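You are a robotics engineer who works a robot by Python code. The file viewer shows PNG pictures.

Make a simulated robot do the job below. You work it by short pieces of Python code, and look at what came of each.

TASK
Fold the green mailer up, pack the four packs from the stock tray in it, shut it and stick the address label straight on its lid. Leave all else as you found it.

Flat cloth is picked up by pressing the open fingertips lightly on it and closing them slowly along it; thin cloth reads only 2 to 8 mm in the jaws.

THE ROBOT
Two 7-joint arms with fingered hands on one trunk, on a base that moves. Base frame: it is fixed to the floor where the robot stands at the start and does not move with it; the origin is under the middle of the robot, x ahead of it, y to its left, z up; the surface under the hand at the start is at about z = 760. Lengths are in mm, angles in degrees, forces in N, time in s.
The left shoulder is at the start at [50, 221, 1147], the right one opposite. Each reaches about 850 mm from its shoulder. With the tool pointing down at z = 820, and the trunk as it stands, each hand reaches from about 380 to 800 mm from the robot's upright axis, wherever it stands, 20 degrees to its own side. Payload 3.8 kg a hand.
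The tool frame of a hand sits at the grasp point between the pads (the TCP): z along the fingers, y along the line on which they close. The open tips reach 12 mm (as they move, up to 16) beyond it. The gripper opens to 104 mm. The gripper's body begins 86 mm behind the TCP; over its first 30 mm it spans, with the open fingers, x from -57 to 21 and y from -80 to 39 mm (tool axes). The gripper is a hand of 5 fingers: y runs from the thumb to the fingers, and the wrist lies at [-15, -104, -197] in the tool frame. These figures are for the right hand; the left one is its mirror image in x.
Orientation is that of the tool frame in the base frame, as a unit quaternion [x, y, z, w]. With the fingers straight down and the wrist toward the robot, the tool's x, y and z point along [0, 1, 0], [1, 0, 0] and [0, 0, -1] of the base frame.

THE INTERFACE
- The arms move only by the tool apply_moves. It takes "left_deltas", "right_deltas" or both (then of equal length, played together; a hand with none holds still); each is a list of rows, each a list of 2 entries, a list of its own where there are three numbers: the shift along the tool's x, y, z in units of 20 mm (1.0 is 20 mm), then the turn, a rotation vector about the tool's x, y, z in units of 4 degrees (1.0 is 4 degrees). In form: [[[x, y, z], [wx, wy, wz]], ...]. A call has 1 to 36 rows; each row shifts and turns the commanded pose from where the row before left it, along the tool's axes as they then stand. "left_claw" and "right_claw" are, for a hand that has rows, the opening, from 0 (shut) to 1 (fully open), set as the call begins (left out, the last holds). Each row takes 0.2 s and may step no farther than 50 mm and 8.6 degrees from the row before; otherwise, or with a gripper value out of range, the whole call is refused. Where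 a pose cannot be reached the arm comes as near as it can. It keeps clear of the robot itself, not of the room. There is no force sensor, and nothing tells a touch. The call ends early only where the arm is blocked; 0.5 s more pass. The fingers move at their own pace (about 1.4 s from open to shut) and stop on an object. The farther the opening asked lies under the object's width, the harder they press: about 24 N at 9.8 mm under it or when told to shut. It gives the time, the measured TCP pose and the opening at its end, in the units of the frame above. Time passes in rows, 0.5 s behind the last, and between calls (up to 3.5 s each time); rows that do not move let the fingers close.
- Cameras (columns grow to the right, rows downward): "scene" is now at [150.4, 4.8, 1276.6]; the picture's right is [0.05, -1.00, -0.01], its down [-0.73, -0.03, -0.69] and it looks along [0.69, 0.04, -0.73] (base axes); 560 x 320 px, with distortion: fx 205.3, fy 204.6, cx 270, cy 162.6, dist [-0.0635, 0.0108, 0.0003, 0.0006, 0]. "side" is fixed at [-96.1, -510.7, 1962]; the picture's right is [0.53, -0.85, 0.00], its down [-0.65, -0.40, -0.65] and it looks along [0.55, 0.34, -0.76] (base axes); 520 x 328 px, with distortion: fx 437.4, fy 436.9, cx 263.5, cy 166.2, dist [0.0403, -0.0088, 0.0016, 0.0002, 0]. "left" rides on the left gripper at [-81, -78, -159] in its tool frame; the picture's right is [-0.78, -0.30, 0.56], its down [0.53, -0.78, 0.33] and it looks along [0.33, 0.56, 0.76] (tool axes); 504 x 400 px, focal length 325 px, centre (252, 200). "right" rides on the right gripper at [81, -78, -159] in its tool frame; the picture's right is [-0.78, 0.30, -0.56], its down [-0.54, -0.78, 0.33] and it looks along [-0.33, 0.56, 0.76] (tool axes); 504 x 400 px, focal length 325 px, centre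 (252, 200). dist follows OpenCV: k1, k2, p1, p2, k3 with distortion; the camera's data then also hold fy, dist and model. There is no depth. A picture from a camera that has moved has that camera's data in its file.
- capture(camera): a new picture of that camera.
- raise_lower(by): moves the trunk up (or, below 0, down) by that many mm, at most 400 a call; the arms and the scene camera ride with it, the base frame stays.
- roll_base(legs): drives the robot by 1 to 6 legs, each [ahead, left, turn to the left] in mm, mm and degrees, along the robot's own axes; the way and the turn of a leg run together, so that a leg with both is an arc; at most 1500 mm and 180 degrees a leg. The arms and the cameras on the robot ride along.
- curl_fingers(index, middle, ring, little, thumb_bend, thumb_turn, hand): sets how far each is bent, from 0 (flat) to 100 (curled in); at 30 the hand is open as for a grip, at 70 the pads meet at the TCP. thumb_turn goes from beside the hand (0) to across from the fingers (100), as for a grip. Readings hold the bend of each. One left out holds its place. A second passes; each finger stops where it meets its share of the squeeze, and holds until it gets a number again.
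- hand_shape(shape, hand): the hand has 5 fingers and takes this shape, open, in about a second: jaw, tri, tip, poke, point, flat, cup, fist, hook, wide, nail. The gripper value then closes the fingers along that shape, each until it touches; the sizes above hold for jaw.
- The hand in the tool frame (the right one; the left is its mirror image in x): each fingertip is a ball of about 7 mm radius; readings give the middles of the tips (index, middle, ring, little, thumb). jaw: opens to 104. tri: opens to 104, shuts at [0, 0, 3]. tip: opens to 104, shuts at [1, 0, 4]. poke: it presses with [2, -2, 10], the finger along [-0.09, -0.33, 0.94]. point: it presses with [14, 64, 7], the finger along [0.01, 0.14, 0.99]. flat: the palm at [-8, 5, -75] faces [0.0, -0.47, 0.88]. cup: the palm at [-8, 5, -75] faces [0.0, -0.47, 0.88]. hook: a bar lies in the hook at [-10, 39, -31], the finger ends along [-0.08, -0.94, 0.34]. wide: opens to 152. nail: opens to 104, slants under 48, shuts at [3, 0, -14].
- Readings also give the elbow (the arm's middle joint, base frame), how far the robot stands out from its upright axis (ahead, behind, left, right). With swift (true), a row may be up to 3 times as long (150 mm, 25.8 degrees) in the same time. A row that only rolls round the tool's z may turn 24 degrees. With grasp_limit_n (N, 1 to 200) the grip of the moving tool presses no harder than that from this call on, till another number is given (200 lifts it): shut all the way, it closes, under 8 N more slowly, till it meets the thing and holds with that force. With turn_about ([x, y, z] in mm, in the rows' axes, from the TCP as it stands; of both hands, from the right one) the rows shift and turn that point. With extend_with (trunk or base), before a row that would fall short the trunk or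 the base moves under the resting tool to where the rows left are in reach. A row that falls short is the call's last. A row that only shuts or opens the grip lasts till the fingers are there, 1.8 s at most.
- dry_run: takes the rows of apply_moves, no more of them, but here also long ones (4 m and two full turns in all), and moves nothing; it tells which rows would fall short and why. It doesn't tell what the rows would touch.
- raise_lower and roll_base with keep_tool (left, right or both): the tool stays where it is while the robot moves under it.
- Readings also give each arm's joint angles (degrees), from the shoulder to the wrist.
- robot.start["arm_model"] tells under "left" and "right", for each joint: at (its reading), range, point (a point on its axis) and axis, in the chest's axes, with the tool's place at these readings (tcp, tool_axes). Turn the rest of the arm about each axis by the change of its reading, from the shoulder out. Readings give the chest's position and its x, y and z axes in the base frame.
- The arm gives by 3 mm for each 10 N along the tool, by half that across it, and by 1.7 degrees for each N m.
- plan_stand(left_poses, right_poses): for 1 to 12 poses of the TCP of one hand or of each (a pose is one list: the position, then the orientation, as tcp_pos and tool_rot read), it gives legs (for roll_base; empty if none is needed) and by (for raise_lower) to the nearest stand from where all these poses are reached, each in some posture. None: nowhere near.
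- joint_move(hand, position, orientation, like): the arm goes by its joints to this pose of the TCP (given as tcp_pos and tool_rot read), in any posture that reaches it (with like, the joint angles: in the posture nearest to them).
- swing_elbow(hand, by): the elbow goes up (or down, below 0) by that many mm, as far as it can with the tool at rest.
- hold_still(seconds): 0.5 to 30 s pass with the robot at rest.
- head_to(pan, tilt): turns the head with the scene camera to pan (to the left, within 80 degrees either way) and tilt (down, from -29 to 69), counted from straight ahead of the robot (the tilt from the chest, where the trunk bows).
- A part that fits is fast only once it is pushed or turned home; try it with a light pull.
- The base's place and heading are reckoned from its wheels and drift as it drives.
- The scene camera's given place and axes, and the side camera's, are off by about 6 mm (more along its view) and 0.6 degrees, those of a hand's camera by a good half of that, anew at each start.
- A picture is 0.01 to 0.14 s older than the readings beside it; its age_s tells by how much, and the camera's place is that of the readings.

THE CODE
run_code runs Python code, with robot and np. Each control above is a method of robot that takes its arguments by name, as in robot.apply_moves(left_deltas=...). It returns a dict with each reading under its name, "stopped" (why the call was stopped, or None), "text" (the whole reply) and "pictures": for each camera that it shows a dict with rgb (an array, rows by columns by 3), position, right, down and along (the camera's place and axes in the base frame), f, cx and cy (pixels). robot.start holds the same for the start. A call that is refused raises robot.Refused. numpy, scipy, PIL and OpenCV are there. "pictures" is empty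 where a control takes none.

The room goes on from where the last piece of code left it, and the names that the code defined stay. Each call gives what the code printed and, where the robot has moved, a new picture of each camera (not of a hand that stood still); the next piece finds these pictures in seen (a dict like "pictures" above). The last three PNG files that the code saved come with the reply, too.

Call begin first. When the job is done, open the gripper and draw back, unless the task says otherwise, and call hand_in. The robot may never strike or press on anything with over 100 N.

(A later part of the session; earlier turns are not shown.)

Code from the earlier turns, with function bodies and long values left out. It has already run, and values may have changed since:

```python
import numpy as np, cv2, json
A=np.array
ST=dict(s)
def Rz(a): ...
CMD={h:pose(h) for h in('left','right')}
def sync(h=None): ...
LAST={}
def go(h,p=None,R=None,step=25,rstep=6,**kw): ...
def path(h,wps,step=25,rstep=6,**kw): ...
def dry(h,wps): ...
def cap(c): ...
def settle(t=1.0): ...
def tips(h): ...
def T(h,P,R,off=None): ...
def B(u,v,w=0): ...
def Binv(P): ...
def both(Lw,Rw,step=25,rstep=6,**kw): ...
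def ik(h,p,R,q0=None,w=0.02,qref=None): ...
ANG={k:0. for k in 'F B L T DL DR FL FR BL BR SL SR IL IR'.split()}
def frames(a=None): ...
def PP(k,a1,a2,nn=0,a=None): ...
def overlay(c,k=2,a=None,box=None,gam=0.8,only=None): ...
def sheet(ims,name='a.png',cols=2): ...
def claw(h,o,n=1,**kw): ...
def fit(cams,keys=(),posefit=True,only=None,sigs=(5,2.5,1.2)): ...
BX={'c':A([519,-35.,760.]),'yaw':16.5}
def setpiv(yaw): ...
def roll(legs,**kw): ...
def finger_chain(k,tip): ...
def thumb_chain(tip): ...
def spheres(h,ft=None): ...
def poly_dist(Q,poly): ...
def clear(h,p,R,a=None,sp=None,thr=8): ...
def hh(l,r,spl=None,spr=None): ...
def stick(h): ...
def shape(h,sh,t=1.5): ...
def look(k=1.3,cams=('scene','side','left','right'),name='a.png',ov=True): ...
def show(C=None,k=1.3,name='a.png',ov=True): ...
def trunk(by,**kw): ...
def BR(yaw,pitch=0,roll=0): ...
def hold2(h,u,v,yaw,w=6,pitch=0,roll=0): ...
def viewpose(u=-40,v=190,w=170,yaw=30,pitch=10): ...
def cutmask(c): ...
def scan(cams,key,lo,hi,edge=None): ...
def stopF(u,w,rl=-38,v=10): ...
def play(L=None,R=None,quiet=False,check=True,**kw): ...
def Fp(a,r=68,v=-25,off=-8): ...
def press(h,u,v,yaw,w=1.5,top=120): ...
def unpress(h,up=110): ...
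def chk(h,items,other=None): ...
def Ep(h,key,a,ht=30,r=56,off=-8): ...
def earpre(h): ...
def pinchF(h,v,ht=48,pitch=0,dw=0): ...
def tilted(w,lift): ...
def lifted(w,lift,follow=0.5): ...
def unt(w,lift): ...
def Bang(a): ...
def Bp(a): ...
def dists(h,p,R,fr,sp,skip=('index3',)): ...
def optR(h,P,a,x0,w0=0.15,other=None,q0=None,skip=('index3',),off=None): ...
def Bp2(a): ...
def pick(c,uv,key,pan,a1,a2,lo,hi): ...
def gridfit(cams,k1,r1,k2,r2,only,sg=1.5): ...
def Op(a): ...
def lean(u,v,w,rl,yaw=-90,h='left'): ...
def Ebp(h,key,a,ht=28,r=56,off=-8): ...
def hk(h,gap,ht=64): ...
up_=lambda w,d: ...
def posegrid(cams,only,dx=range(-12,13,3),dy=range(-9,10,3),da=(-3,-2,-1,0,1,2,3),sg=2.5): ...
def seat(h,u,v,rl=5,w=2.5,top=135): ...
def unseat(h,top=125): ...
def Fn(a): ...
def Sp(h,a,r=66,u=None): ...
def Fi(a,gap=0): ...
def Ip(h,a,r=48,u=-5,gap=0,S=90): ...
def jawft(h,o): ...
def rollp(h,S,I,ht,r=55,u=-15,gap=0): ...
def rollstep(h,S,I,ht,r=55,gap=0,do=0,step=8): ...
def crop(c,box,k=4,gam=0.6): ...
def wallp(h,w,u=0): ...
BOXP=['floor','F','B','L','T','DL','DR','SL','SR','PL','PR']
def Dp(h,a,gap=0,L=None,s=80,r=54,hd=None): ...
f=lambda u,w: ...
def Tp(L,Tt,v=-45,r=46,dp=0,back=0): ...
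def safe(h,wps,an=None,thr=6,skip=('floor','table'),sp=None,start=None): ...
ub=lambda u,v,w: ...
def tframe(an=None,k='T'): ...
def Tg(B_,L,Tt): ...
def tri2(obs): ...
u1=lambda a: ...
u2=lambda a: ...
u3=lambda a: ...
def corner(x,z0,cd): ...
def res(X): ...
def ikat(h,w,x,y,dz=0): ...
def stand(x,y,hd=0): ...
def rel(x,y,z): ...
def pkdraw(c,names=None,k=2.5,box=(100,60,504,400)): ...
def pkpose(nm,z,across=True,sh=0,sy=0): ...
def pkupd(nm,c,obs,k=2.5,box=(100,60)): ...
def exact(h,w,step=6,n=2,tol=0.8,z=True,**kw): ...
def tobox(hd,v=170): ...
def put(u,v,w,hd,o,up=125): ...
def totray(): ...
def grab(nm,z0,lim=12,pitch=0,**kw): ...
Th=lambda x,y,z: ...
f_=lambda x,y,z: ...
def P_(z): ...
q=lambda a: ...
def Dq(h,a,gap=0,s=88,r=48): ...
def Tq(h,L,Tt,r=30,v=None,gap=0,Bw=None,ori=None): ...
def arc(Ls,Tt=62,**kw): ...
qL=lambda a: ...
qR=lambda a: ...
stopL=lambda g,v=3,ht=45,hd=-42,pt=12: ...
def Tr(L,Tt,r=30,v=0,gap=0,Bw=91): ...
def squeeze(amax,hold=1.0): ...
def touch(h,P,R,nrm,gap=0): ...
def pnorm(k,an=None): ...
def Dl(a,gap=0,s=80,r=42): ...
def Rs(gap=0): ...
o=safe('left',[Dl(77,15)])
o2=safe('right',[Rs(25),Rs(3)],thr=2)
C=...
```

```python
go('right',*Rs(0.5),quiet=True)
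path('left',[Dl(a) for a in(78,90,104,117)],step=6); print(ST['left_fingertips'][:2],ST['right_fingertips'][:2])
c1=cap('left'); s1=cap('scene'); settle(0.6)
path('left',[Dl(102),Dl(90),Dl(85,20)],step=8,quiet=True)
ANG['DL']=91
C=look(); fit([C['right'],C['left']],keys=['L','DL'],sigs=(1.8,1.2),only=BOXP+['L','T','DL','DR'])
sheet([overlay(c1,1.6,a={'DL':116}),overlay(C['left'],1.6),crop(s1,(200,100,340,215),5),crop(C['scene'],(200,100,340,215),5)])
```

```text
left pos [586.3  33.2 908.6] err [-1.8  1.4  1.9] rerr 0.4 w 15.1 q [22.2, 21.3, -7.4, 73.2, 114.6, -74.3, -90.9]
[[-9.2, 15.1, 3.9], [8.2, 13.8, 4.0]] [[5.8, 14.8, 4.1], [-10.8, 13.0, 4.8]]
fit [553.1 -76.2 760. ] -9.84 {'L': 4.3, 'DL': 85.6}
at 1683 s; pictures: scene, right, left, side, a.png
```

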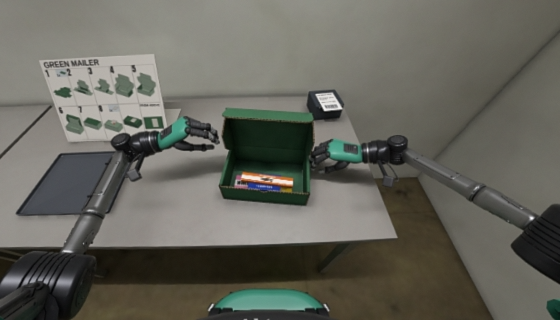

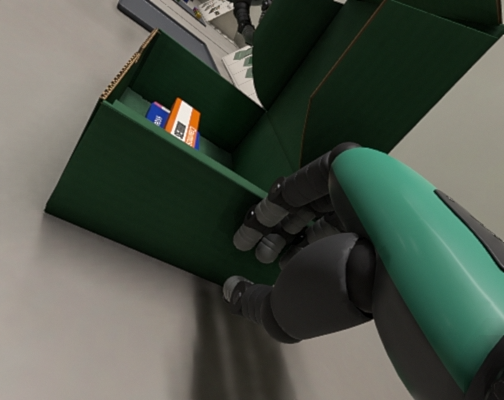

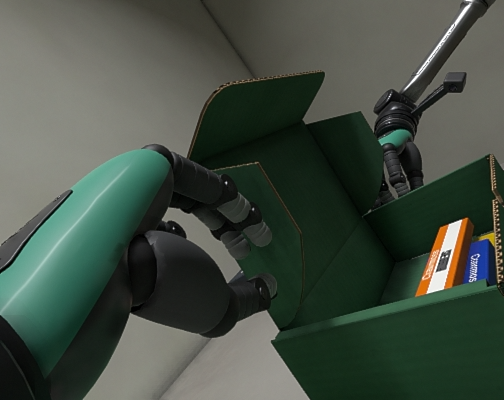

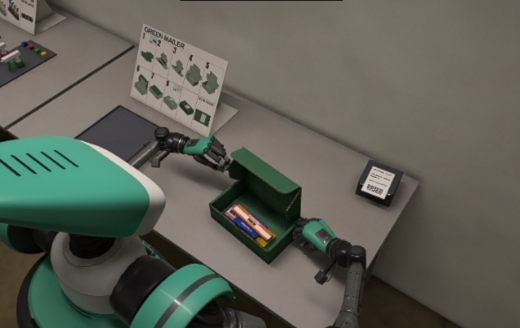

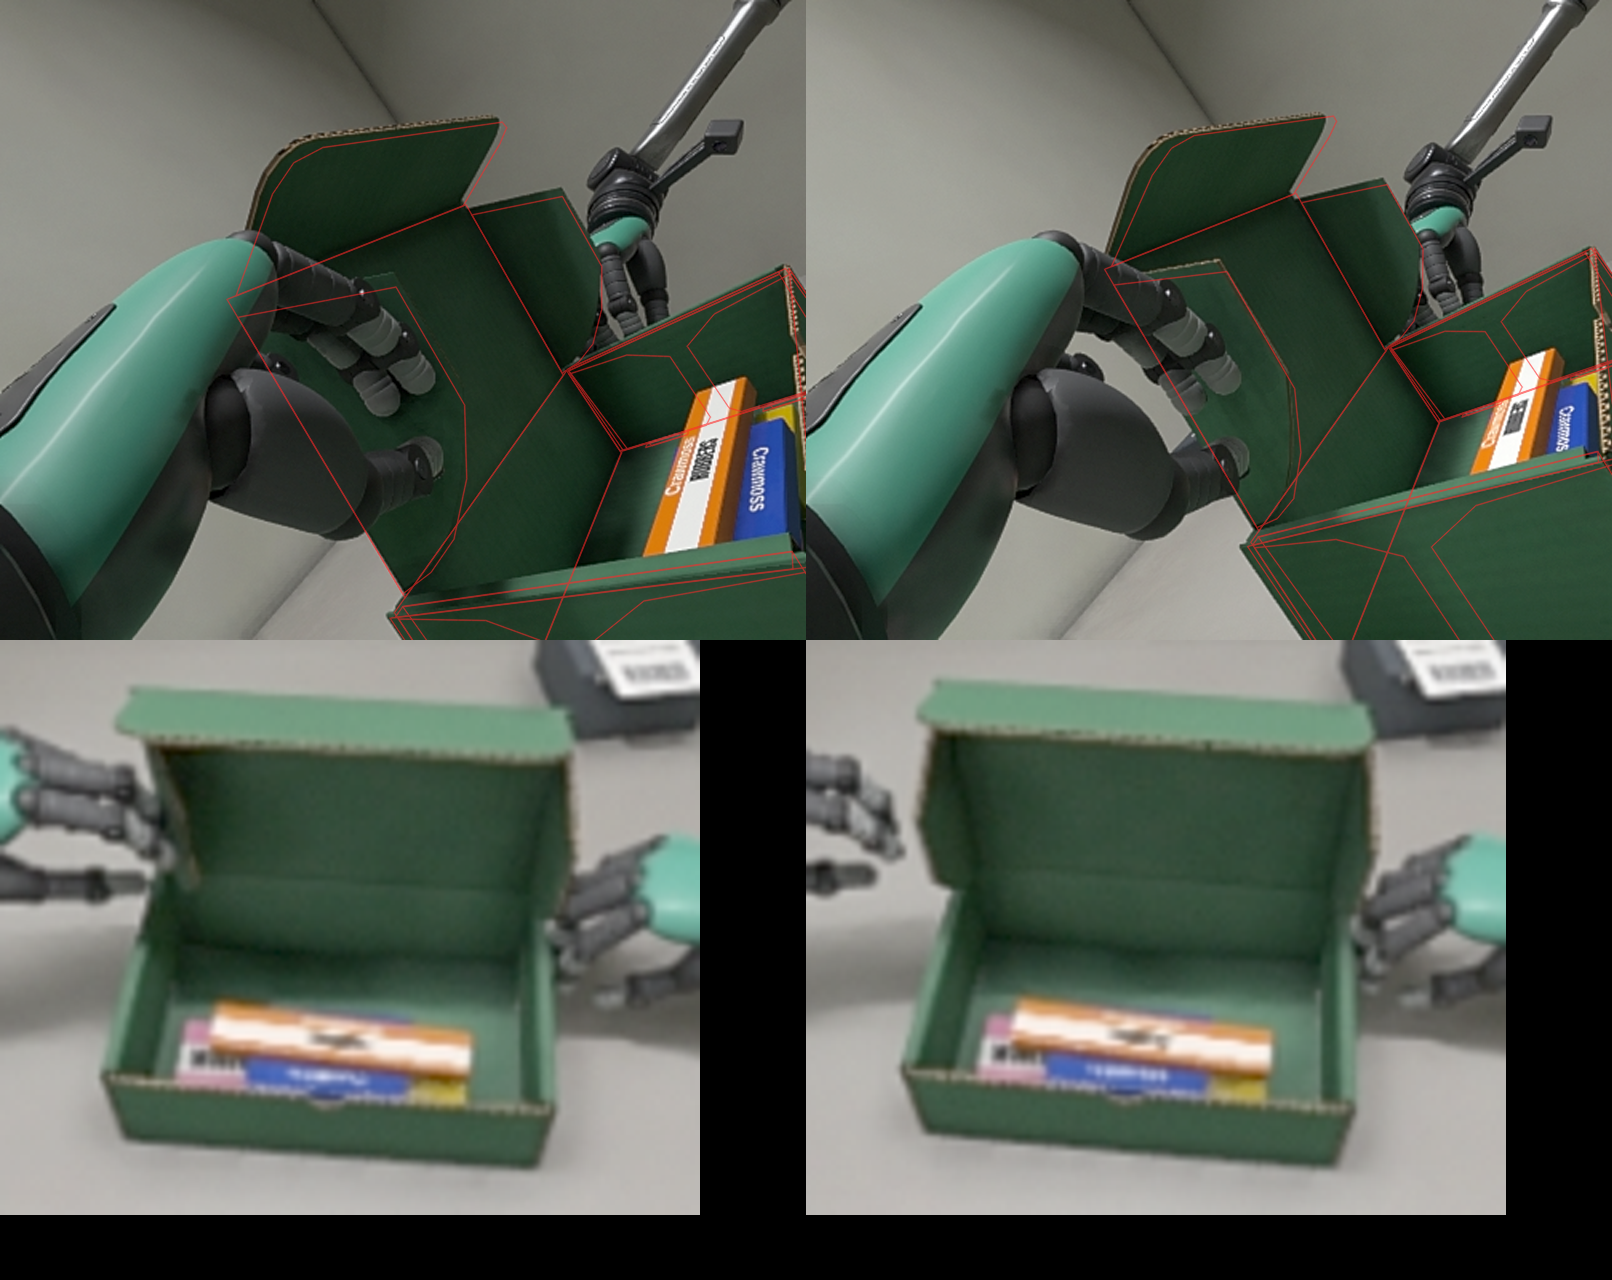

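```python
wl=[Dl(85,45),(B(0,250,165),BR(-62,10))]; wr=[Rs(30),(B(10,-235,110),BR(70,15)),(B(0,-250,165),BR(62,10))]
safe('left',wl); safe('right',wr[1:],start=wr[0])
both([wl[0],wl[0],wl[1]],wr,step=20)
ANG.update(DL=89,DR=91)
C=look(); fit([C['right'],C['left']],keys=['L','T'],sigs=(2.5,1.2),only=BOXP+['L','T','DL','DR'])
sheet([overlay(C['left'],3,box=(120,0,420,220)),overlay(C['right'],3,box=(80,0,380,220)),crop(C['scene'],(200,100,340,215),6)])
```

```text
left path clearance {} hands 286
right path clearance {} hands 309
left pos [594.8 169.9 926.1] err [-1.1 -0.2  1.1] rerr 0.3 w 15.2 q [32.2, 47.4, -19.0, 88.9, 90.0, -74.9, -55.8]
right pos [ 511.6 -322.3  926.8] err [1.2 0.2 1.8] rerr 0.2 w 15.0 q [57.8, 77.1, -68.0, 106.5, 110.4, -40.4, -44.9]
fit [554.3 -72.4 760. ] -10.29 {'L': 3.1, 'T': 66.3}
at 1686 s; pictures: scene, right, left, side, a.png
```

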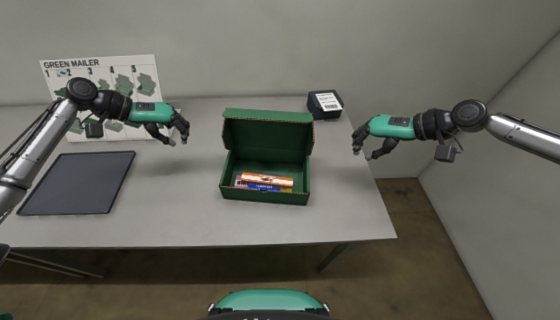

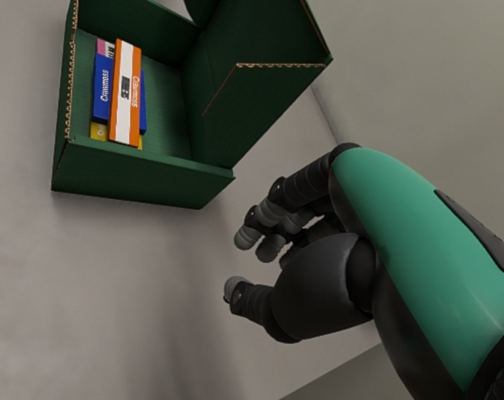

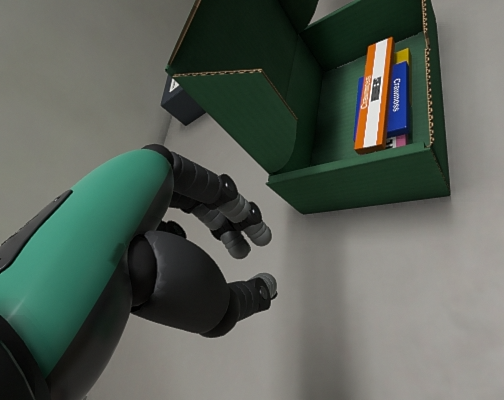

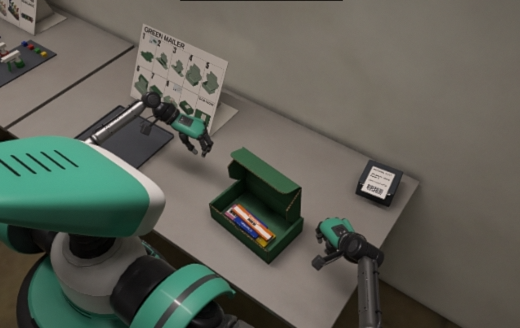

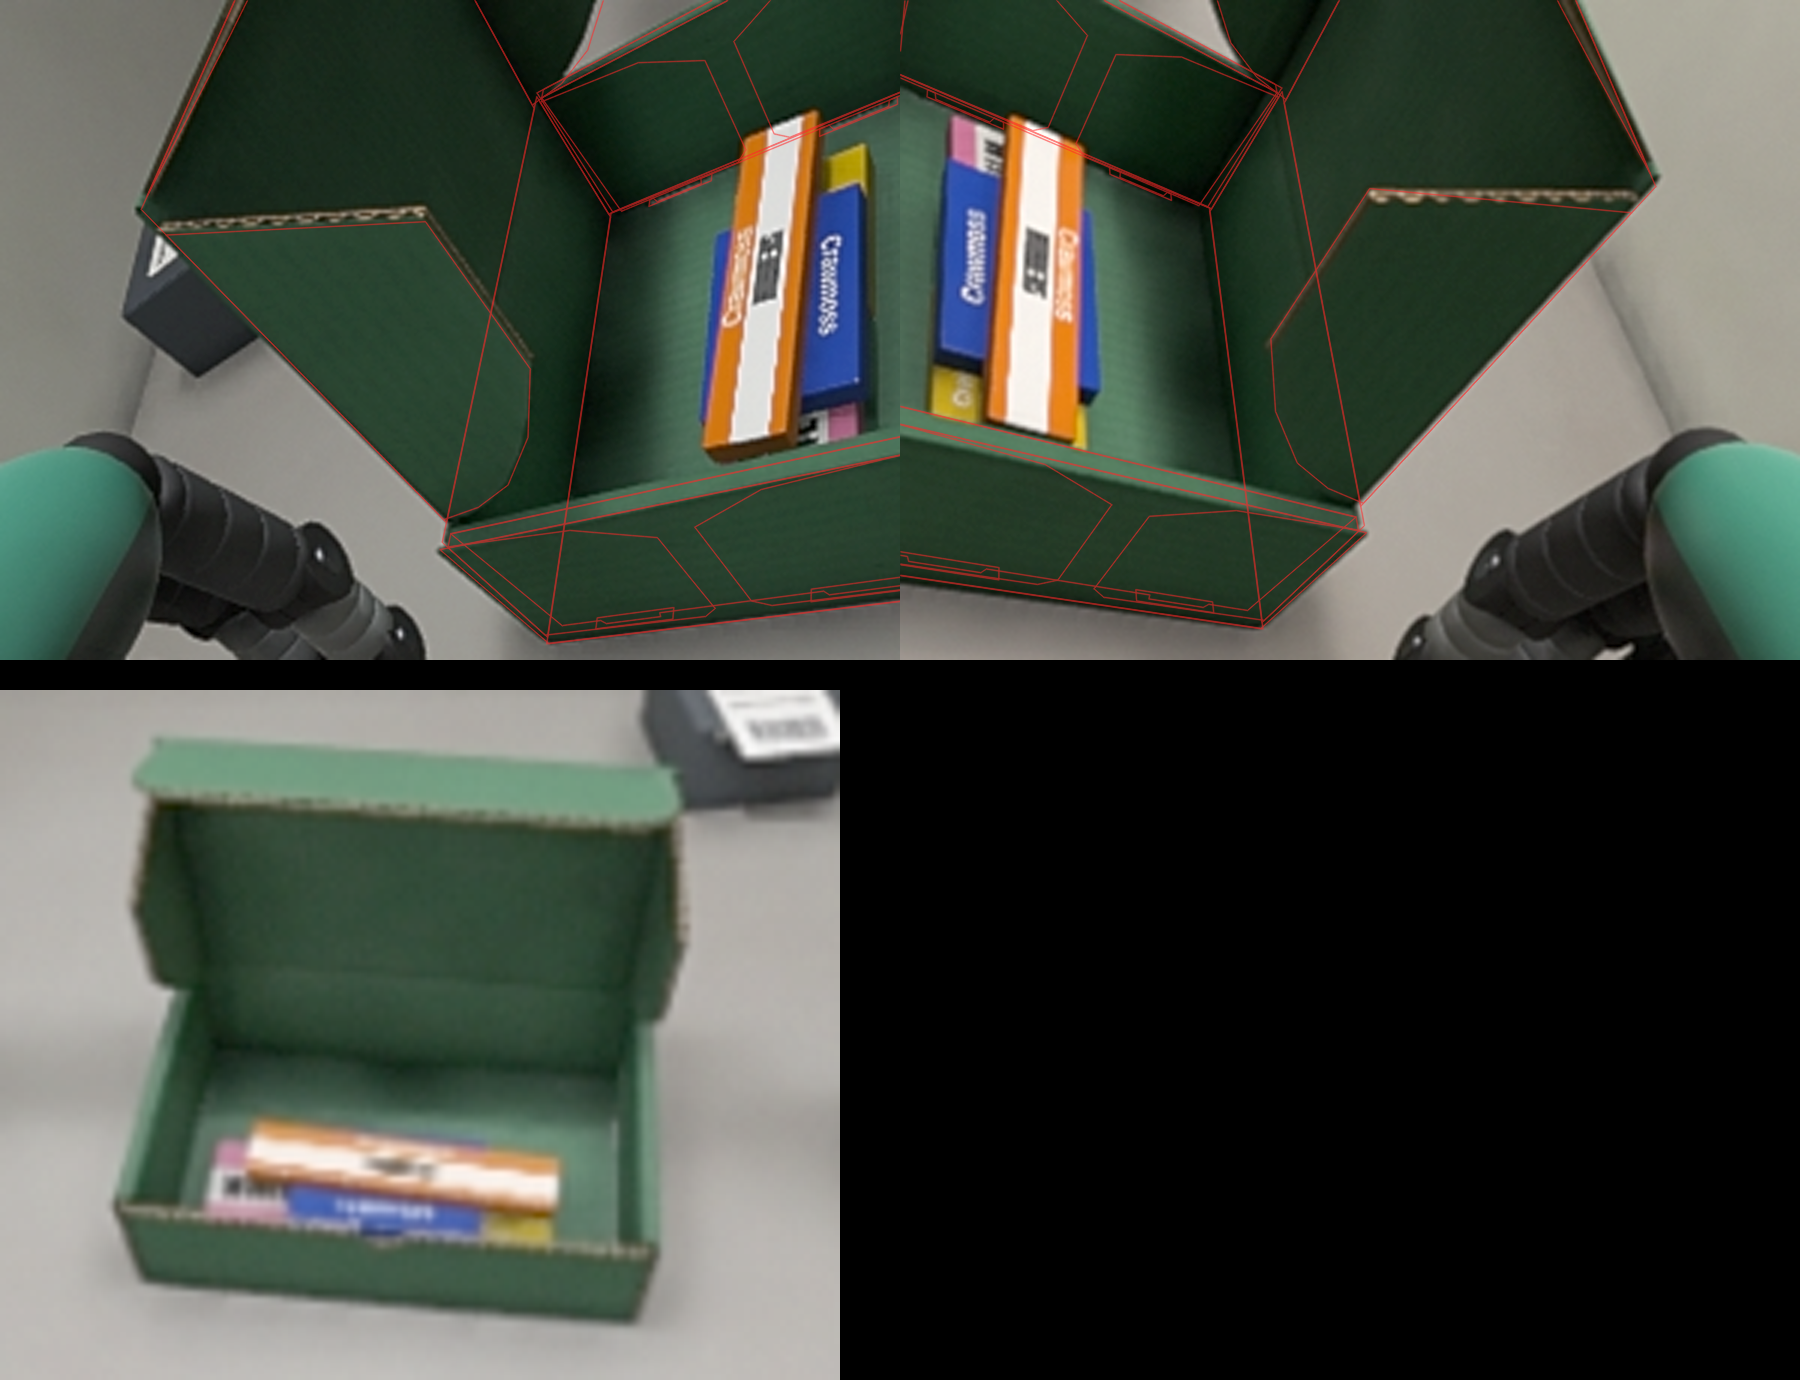

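```python
ANG.update(DL=90,DR=89.5)
claw('right',0.7); settle(0.5); TH=A(ST['right_fingertips'][4]); print(TH)
def Tr(L,Tt,r=30,v=0,gap=0,Bw=91):
    an={'B':Bw,'L':L,'T':Tt}; al=Bw-90+L+Tt
    return T('right',PP('T',v,r,-9-gap,an),BR(np.interp(al,[70,130,168],[28,22,15]),np.interp(al,[70,110,168],[-26,-15,22]),np.interp(al,[70,110,168],[-8,-10,-18])),TH),an
wr=[(B(20,-220,290),BR(55,-5)),(B(80,-60,320),BR(32,-22,-8)),Tr(3,66,r=27,gap=35)[0],Tr(3,66,r=27,gap=6)[0]]
w2=[Tr(L,t,r=26)[0] for L,t in[(3,66),(10,72),(18,75),(26,74),(34,73)]]
o=safe('right',wr,thr=5); d=dry('right',wr+w2)
if not o and 'every row' in d['text']:
    go('left',B(-30,260,150),BR(-68,22),quiet=True)
    path('right',wr,step=20)
    path('right',w2,step=6); print(ST['right_fingertips'][4])
    ANG.update(L=30,T=75)
    C={n:cap(n) for n in('scene','side','left','right')}; LAST['C']=C
    gridfit([C['right'],C['left']],'L',np.arange(16,40,2.),'T',np.arange(64,100,3.),['L','T','DL','DR'])
    fit([C['left'],C['right']],('L','T'),only=BOXP+['L','T','DL'],sigs=(2.5,1.2)); show(C)
```

```text
[ -1.  -45.4   3.1]
right path clearance {} hands 172
every row is in reach
right fingertips at the last pose, as now bent (base frame): [[602.0, -44.0, 941.0], [607.0, -60.0, 945.0], [612.0, -75.0, 950.0], [620.0, -86.0, 966.0], [521.0, -65.0, 967.0]]
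right pos [645.4 -69.5 999.8] err [3.1 0.1 1.6] rerr 0.2 w 75.2 q [91.6, 0.0, -82.6, 47.3, 71.2, -86.9, 24.1]
right pos [564.2 -55.7 958.6] err [2.1 0.2 2.7] rerr 0.4 w 74.5 q [87.8, 15.8, -88.1, 87.6, 61.0, -84.8, 52.8]
[0.5, -44.2, 3.2]
[(np.float32(0.993), np.float64(36.0), np.float64(64.0)), (np.float32(0.988), np.float64(36.0), np.float64(67.0)), (np.float32(0.983), np.float64(36.0), np.float64(70.0))]
fit [554.  -72.1 760. ] -9.8 {'L': 34.7, 'T': 69.3}
at 1698 s; pictures: scene, right, left, side, a.png
```

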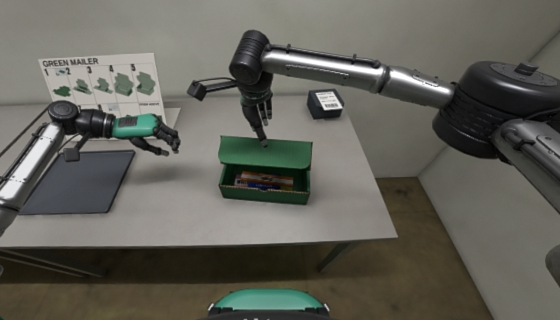

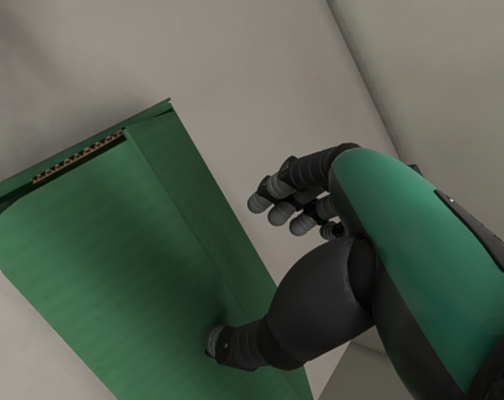

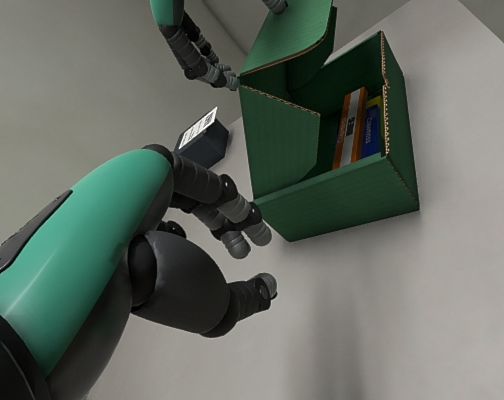

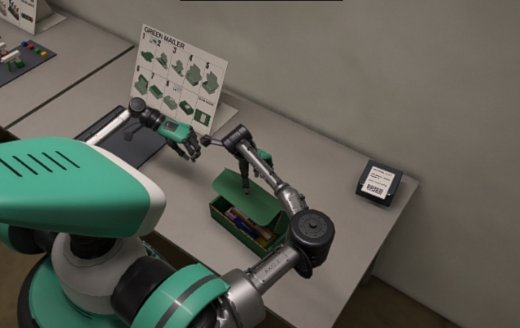

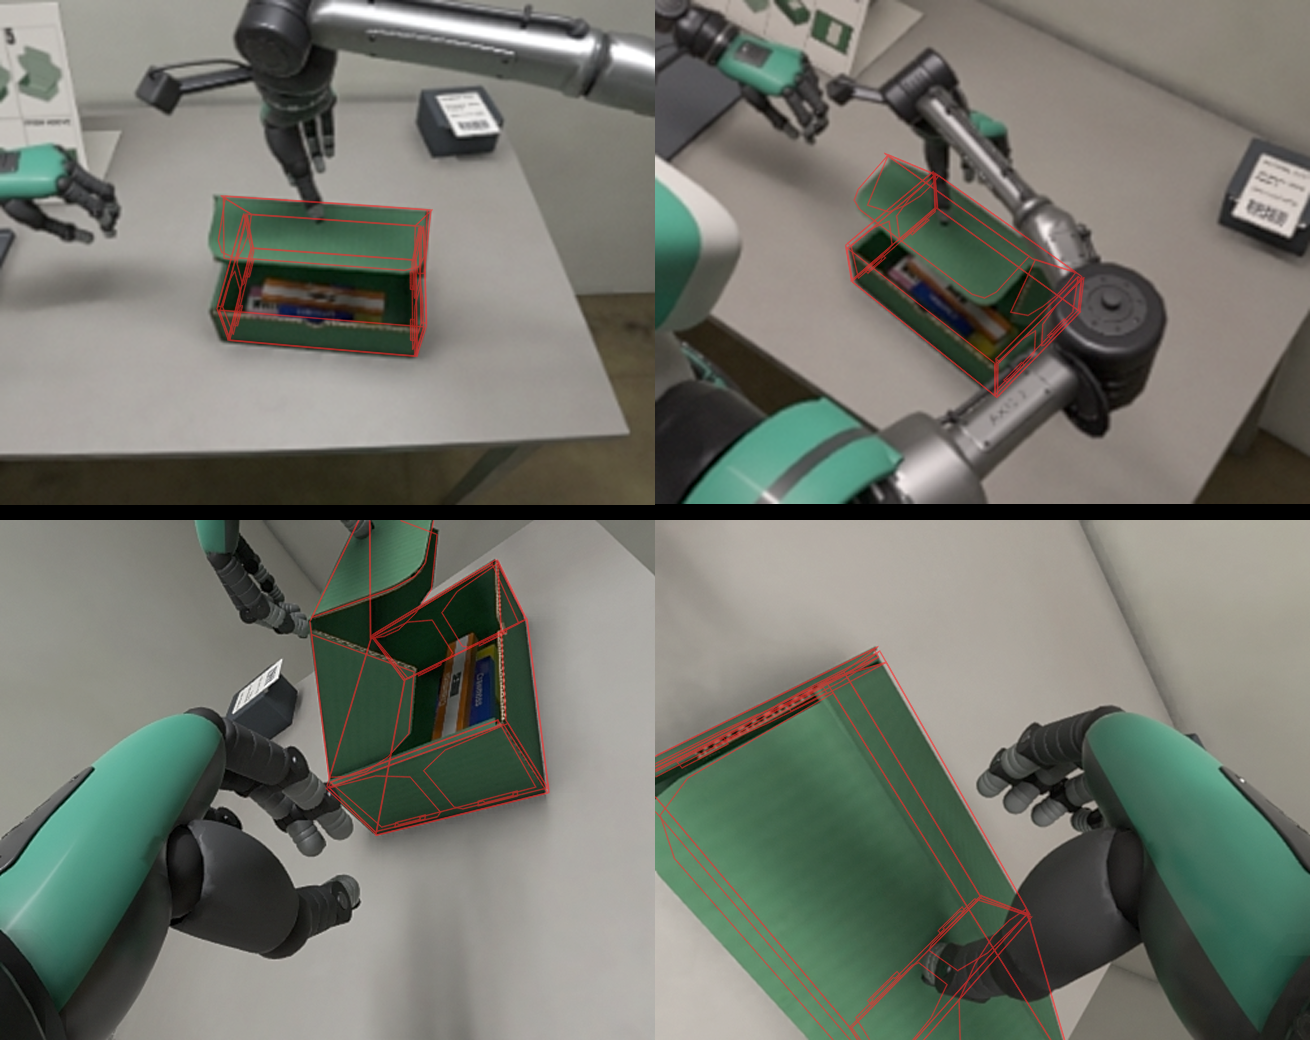

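```python
w2=[Tr(L,t,r=25)[0] for L,t in[(42,72),(50,71),(56,70),(61,70)]]
path('right',w2,step=6); print(ST['right_fingertips'][4],ST['right_fingertips'][0])
ANG.update(L=61,T=69)
C={n:cap(n) for n in('scene','side','left','right')}; LAST['C']=C
gridfit([C['right'],C['left']],'L',np.arange(40,70,2.),'T',np.arange(60,100,3.),['L','T'])
fit([C['left'],C['right']],('L','T'),only=BOXP+['L','T'],sigs=(2.5,1.2)); show(C)
```

```text
right pos [520.9 -45.8 907.4] err [2.1 1.8 4.3] rerr 0.4 w 73.8 q [83.1, 19.7, -97.5, 105.8, 38.6, -83.1, 72.4]
[0.7, -44.7, 2.8] [5.9, 42.7, 4.8]
[(np.float32(1.085), np.float64(62.0), np.float64(69.0)), (np.float32(1.078), np.float64(62.0), np.float64(66.0)), (np.float32(1.036), np.float64(62.0), np.float64(72.0))]
fit [555.  -73.7 760. ] -9.33 {'L': 62.2, 'T': 66.3}
at 1701 s; pictures: scene, right, side, a.png
```

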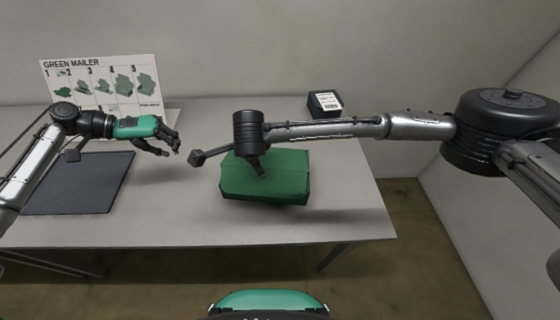

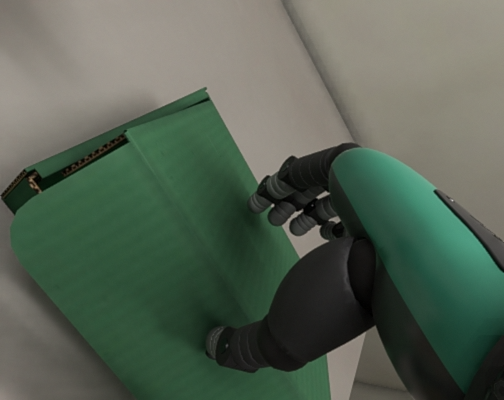

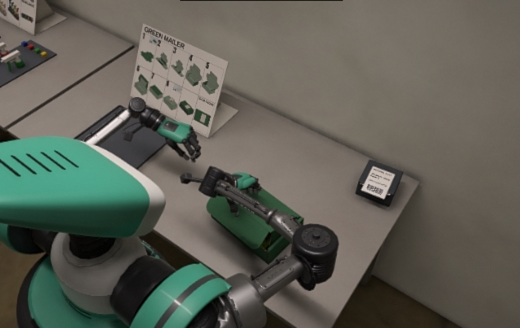

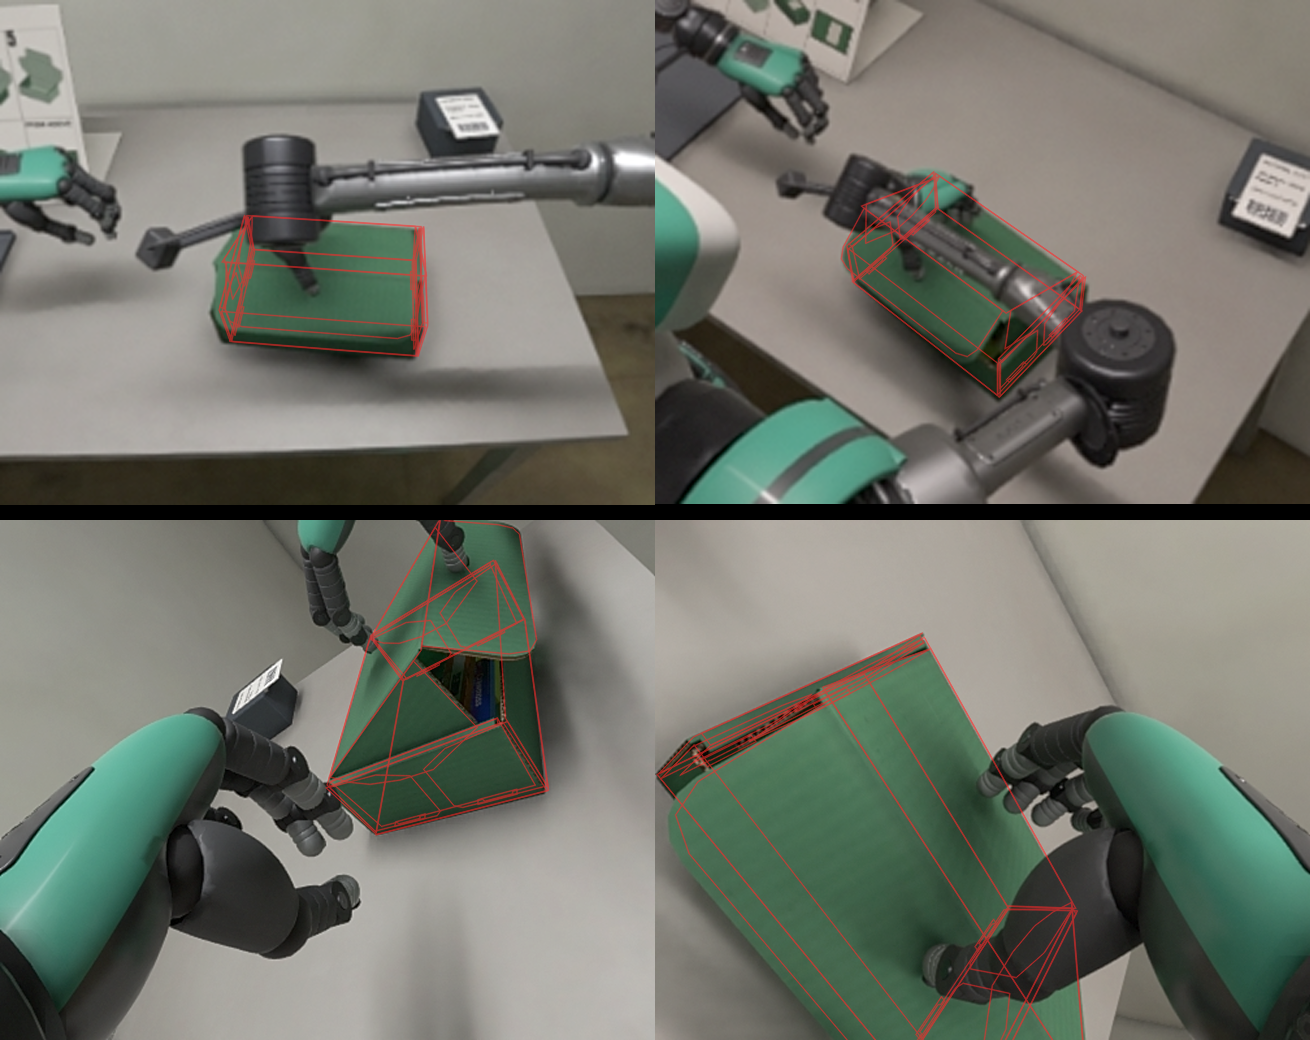

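```python
settle(1.5)
path('right',[Tr(L,t,r=25,gap=g)[0] for L,t,g in[(54,67,0),(46,66,2),(40,66,10),(38,66,22)]],step=8)
ANG.update(L=45,T=66)
C={n:cap(n) for n in('scene','side','left','right')}; LAST['C']=C
gridfit([C['right'],C['left']],'L',np.arange(34,60,2.),'T',np.arange(60,80,3.),['L','T'])
fit([C['left'],C['right']],('L','T'),only=BOXP+['L','T'],sigs=(2.5,1.2)); show(C)
def Bs(gap=0,ori=(-85,20,0),v=15,w=55): return touch('left',B(82.5,v,w),BR(*ori),ub(-1,0,0),gap)
for ori in[(-90,20,0),(-90,20,-12),(-90,20,12),(-80,25,-12),(-80,25,12),(-100,30,0)]:
    w=Bs(0,ori); q_,e=ik('left',*w); print(ori,clear('left',*w,thr=10),hh(w,Tr(50,85,r=40)[0]),q_.round().astype(int),round(e,1))
```

```text
right pos [552.6 -54.4 974.8] err [3.2 0.3 3. ] rerr 0.3 w 73.1 q [88.5, 16.7, -87.5, 90.7, 62.2, -86.6, 53.2]
[(np.float32(0.777), np.float64(42.0), np.float64(72.0)), (np.float32(0.771), np.float64(42.0), np.float64(75.0)), (np.float32(0.767), np.float64(42.0), np.float64(69.0))]
fit [554.7 -71.7 760. ] -9.8 {'L': 42.4, 'T': 70.8}
(-90, 20, 0) {'B': ('index3', 1.9), 'L': ('index2', 3.2)} (64, 'palm', 'ring2') [  67    2  -47   11  103  -75 -106] 13.9
(-90, 20, -12) {'B': ('index3', 1.9), 'L': ('index2', 7.4)} (81, 'palm', 'ring2') [ 67   1 -46  11 101 -76 -96] 32.4
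(-90, 20, 12) {'B': ('thumb1', 4.3), 'L': ('thumb1', 4.3)} (56, 'palm', 'ring3') [  63    1  -29   15   88  -73 -115] 0.6
(-80, 25, -12) {'B': ('thumb1', -1.7), 'L': ('thumb1', -1.7)} (79, 'palm', 'ring2') [ 65   3 -42  11 105 -73 -95] 16.2
(-80, 25, 12) {'B': ('thumb1', -6.7), 'L': ('thumb1', -6.7)} (54, 'palm', 'middle3') [  49    9  -28   40   90  -66 -103] 0.0
(-100, 30, 0) {'B': ('index3', 1.9), 'L': ('index2', 3.6)} (76, 'index1', 'ring2') [  65    2  -42   11  104  -80 -115] 42.2
at 1705 s; pictures: scene, right, side, a.png
```

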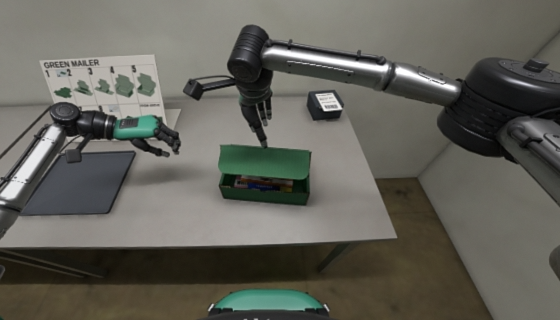

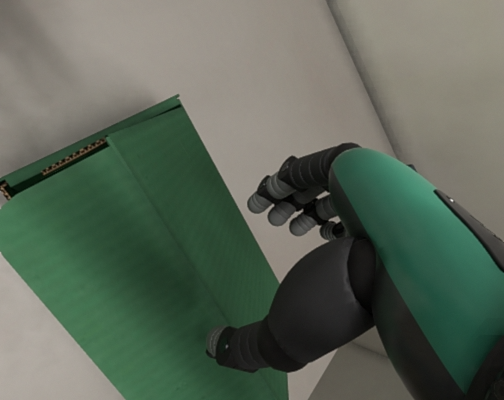

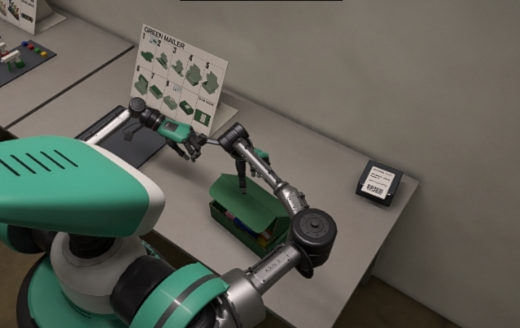

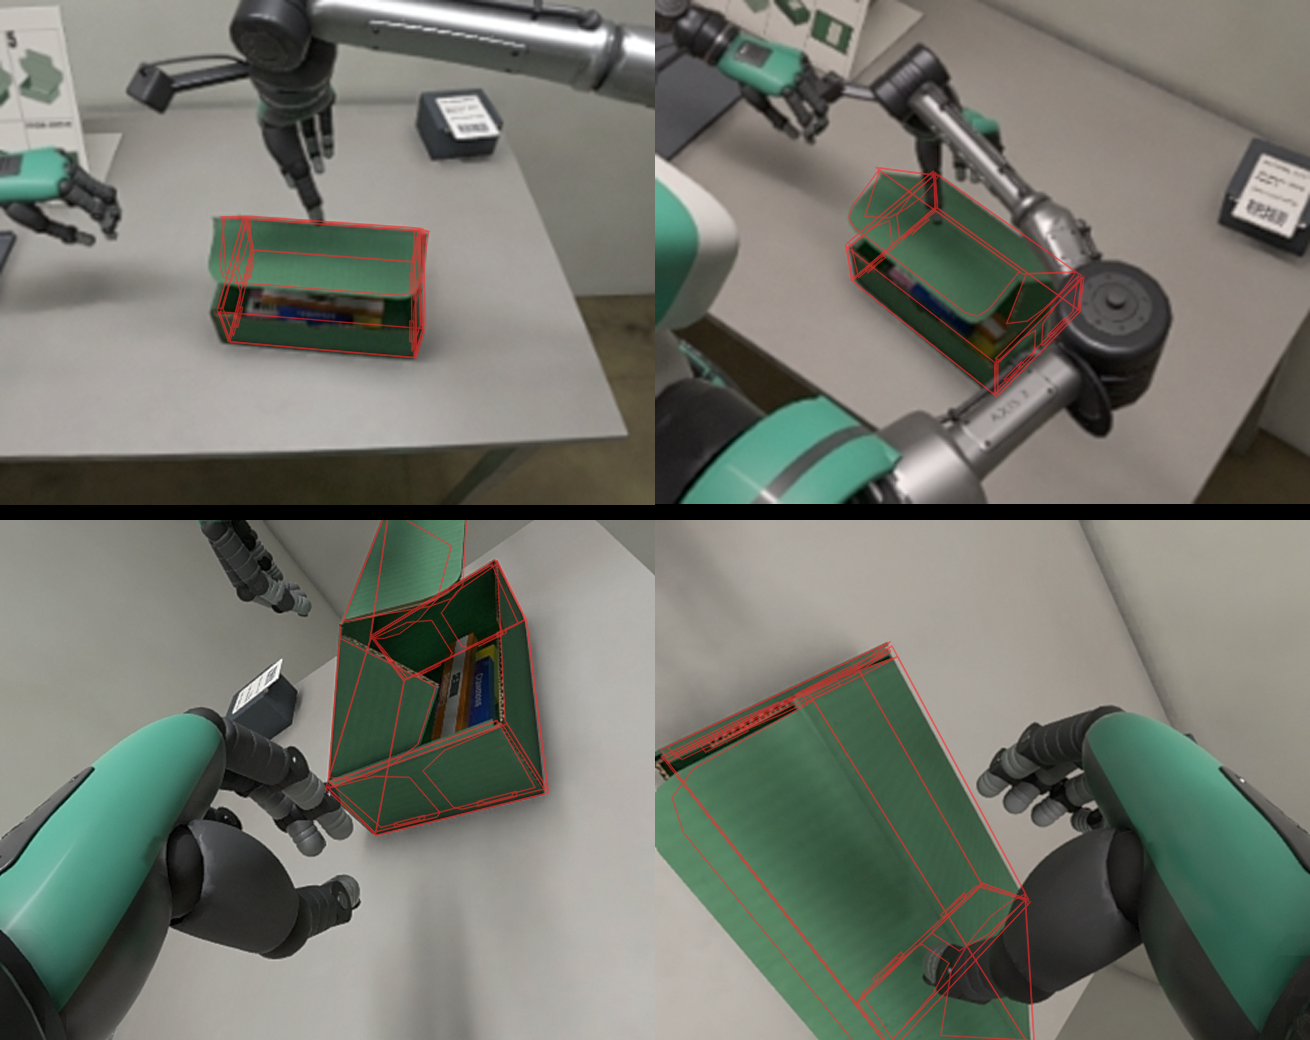

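```python
print({k:v for k,v in LAST['r'].items() if 'stand' in k})
go('right',CMD['right'][0]+ub(-15,0,25),CMD['right'][1],quiet=True)
bx,by,bh=ST['robot x, y, heading']; d=Rz(-bh).apply([95-bx,-50-by,0])
r=roll([[float(d[0]),float(d[1]),float(-12-bh)]],keep_tool='both')
sync(); print(ST['robot x, y, heading'])
C={n:cap(n) for n in('scene','side','left','right')}; LAST['C']=C
fit([C['left'],C['right']],('L','T'),only=BOXP+['L','T'],sigs=(4,2.5,1.2)); show(C)
for ori in[(-90,20,0),(-90,30,-6),(-95,30,0),(-100,30,0)]:
    w=Bs(0,ori,v=25); q_,e=ik('left',*w); print(ori,clear('left',*w,thr=10),hh(w,Tr(50,85,r=40,v=20)[0]),q_.round().astype(int),round(e,1))
```

```text
{'stands out': [567.0, 374.0, 498.0, 359.0]}
None [89.0, -55.4, -12.3] [518.0, 383.0, 560.0, 363.0]
[89.0, -55.4, -12.3]
fit [553.9 -73.2 760. ] -10.21 {'L': 42.6, 'T': 68.4}
(-90, 20, 0) {'B': ('index3', 1.9), 'L': ('index2', 3.2)} (62, 'palm', 'ring2') [ 47  17 -24  46  86 -82 -92] 0.0
(-90, 30, -6) {'B': ('index3', 1.9), 'L': ('thumb1', 4.3)} (75, 'palm', 'ring2') [  59   11  -18   15   88  -88 -106] 0.6
(-95, 30, 0) {'B': ('index3', 1.9), 'L': ('index2', 3.4)} (71, 'palm', 'ring2') [  60   10  -20   12   89  -89 -114] 2.8
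(-100, 30, 0) {'B': ('index3', 1.9), 'L': ('index2', 3.6)} (73, 'index1', 'ring2') [  62   11  -32   11   99  -90 -116] 11.9
at 1707 s; pictures: scene, right, side, a.png
```

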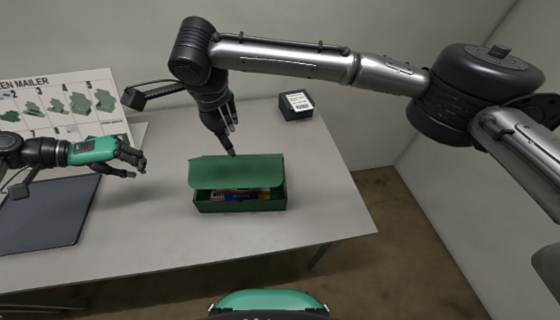

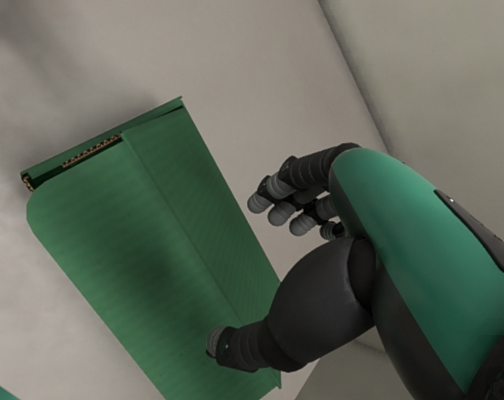

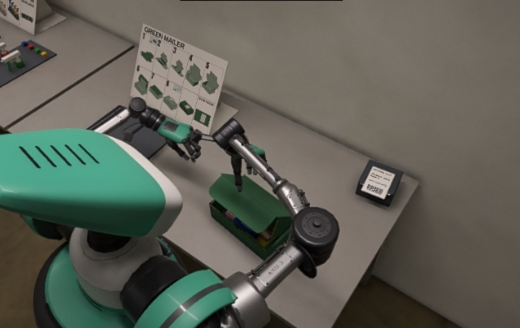

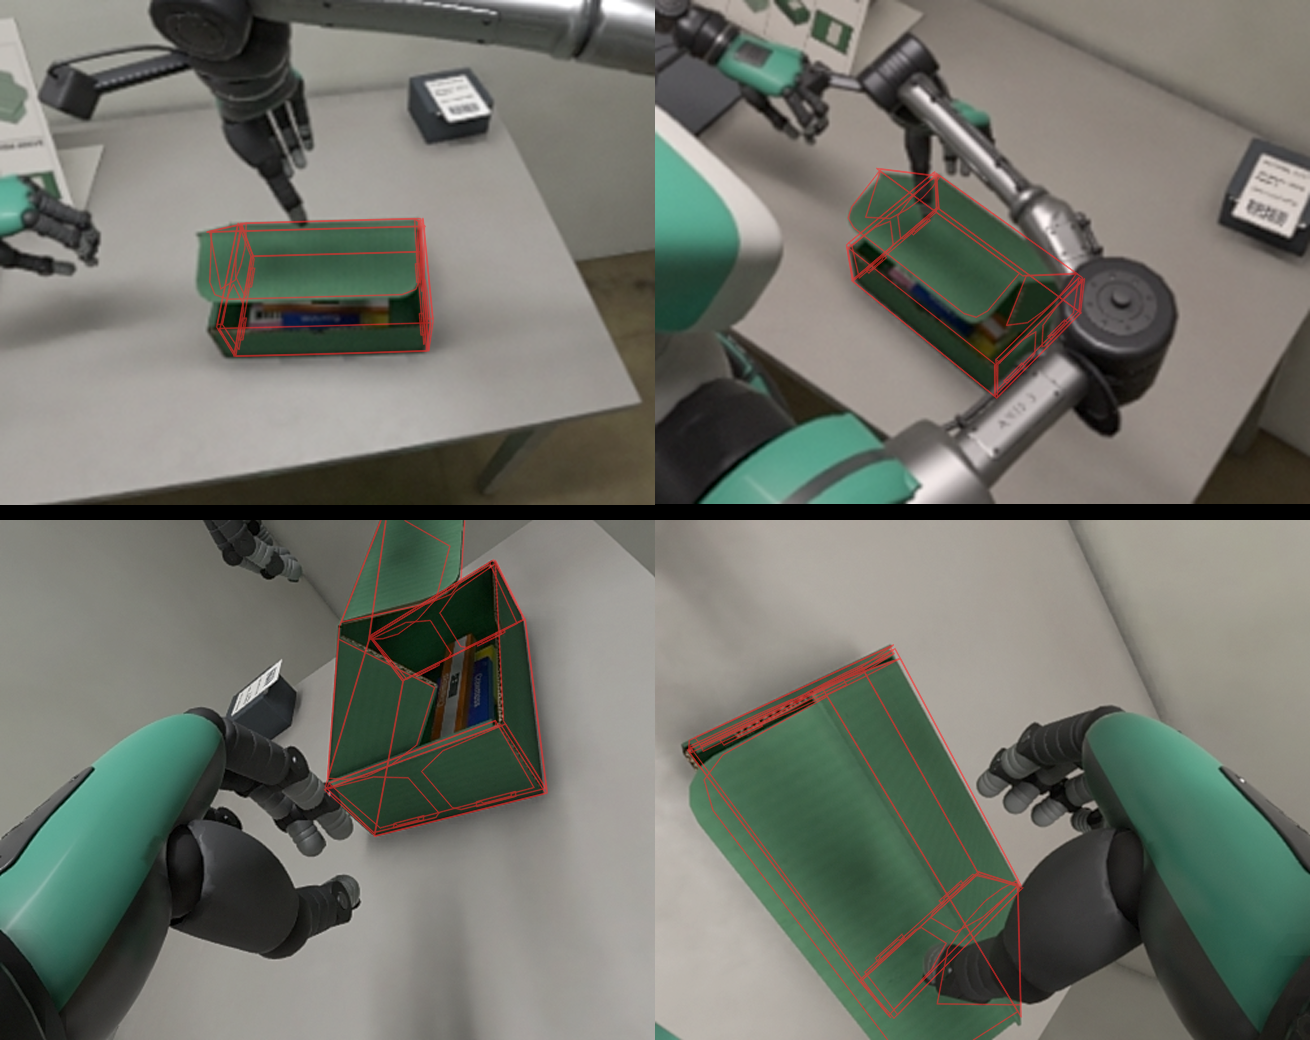

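```python
OB=(-88,12,-6)
BS=lambda g,v=10: Bs(g,OB,v=v)
wl=[(B(70,250,150),BR(-80,12)),BS(35,170),BS(25,20),BS(4)]
o=safe('left',wl,thr=4); dry('left',wl+[BS(-2)])
INS=[(43,68,40),(45,80,40),(48,92,40),(52,104,39),(58,105,39),(64,104,39),(69,101,39)]
def Tr(L,Tt,r=30,v=3,gap=0,Bw=91):
    an={'B':Bw,'L':L,'T':Tt}; al=Bw-90+L+Tt
    return T('right',PP('T',v,r,-9-gap,an),BR(np.interp(al,[110,168],[16,12]),np.interp(al,[110,168],[0,24]),np.interp(al,[110,168],[-10,-14])),TH),an
chk('right',[((L,t),)+Tr(L,t,r) for L,t,r in INS],other=BS(0))
for L,t,r in INS: print(L,t,Binv(PP('T',0,72,-1.5,{'L':L,'T':t})).round(1))
```

```text
left path clearance {} hands 76
left hand would fall short: row 2, 3 (row 2: the arm is stretched; short by 36.0 mm and 3.0 degrees; another posture of the arm reaches the last pose; with extend_with the robot looks for a place from which the rows are in reach)
left fingertips at the last pose, as now bent (base frame): [[642.0, -79.0, 816.0], [660.0, -82.0, 814.0], [686.0, -51.0, 865.0], [698.0, -51.0, 869.0], [655.0, -50.0, 809.0]]
(43, 68) {'T': ('thumb3', -0.6)} (70, 'cam', 'index1')  [ 85  11 -95 104  41 -86  75] 
(45, 80) {'T': ('thumb3', -0.7)} (70, 'cam', 'index1')  [ 85  11 -98 107  33 -87  80] 
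(48, 92) {'T': ('thumb3', -0.8)} (71, 'cam', 'index1')  [  84   11 -102  109   25  -88   85] 
(52, 104) {'T': ('thumb3', -1.0)} (72, 'cam', 'index1')  [  83   10 -107  110   16  -89   90] 
(58, 105) {'T': ('thumb3', -1.0)} (76, 'cam', 'index1')  [  81    9 -110  110   11  -91   92] 
(64, 104) {'T': ('thumb3', -1.0)} (80, 'palm', 'ring3')  [  80    8 -112  109    7  -91   94] 
(69, 101) {'F': ('thumb3', 6.8), 'L': ('index3', 7.8), 'T': ('thumb3', -1.1)} (83, 'palm', 'ring3') {'B': ('index3', 2.0), 'L': ('index2', 5.9)} [  78    7 -113  108    6  -91   95] 
43 68 [-94.4   0.  163.9]
45 80 [-90.   -0.  144.6]
48 92 [-82.7   0.  124.8]
52 104 [-72.5   0.  105.8]
58 105 [-73.2   0.   89.4]
64 104 [-74.7  -0.   73.7]
69 101 [-77.3   0.   60.8]
at 1707 s; pictures: scene, side
```

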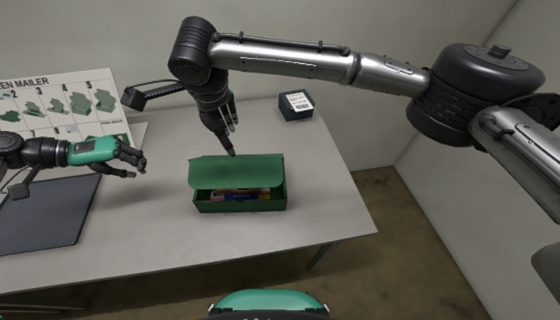

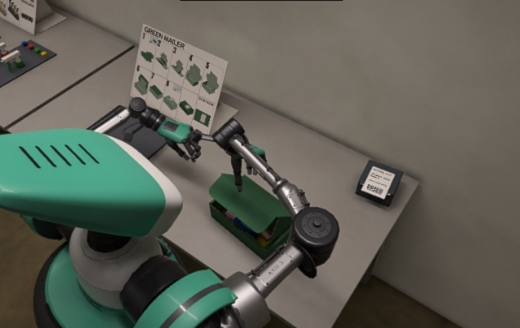

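```python
trunk(-50,keep_tool='both'); sync()
w_=BS(14,120)
wl=[(B(60,240,150),BR(-80,10)),(w_[0]+A([0,0,55]),w_[1]),(BS(12,30)[0]+A([0,0,25]),w_[1]),BS(4)]
o=safe('left',wl,thr=4); d=dry('left',wl+[BS(-2)])
if not o and 'every row' in d['text']:
    path('left',wl,step=15)
    C={n:cap(n) for n in('scene','side','left','right')}; LAST['C']=C
    fit([C['left'],C['right']],('L','T'),only=BOXP+['L','T'],sigs=(2.5,1.2)); show(C)
```

```text
None [94.3, -55.3, 1169.8] [0.1186, -0.0255, 0.9926] [-241.0, 216.0]
left path clearance {} hands 71
every row is in reach
left fingertips at the last pose, as now bent (base frame): [[642.0, -79.0, 815.0], [660.0, -82.0, 813.0], [686.0, -52.0, 864.0], [698.0, -51.0, 868.0], [655.0, -50.0, 808.0]]
left pos [658.9 -67.1 814.2] err [-0.1 -1.  -1.4] rerr 0.2 w 15.1 q [53.3, 23.6, -36.3, 59.7, 88.7, -80.6, -70.8]
fit [556.2 -73.8 760. ] -10.07 {'L': 45.0, 'T': 69.8}
at 1715 s; pictures: scene, left, side, a.png
```

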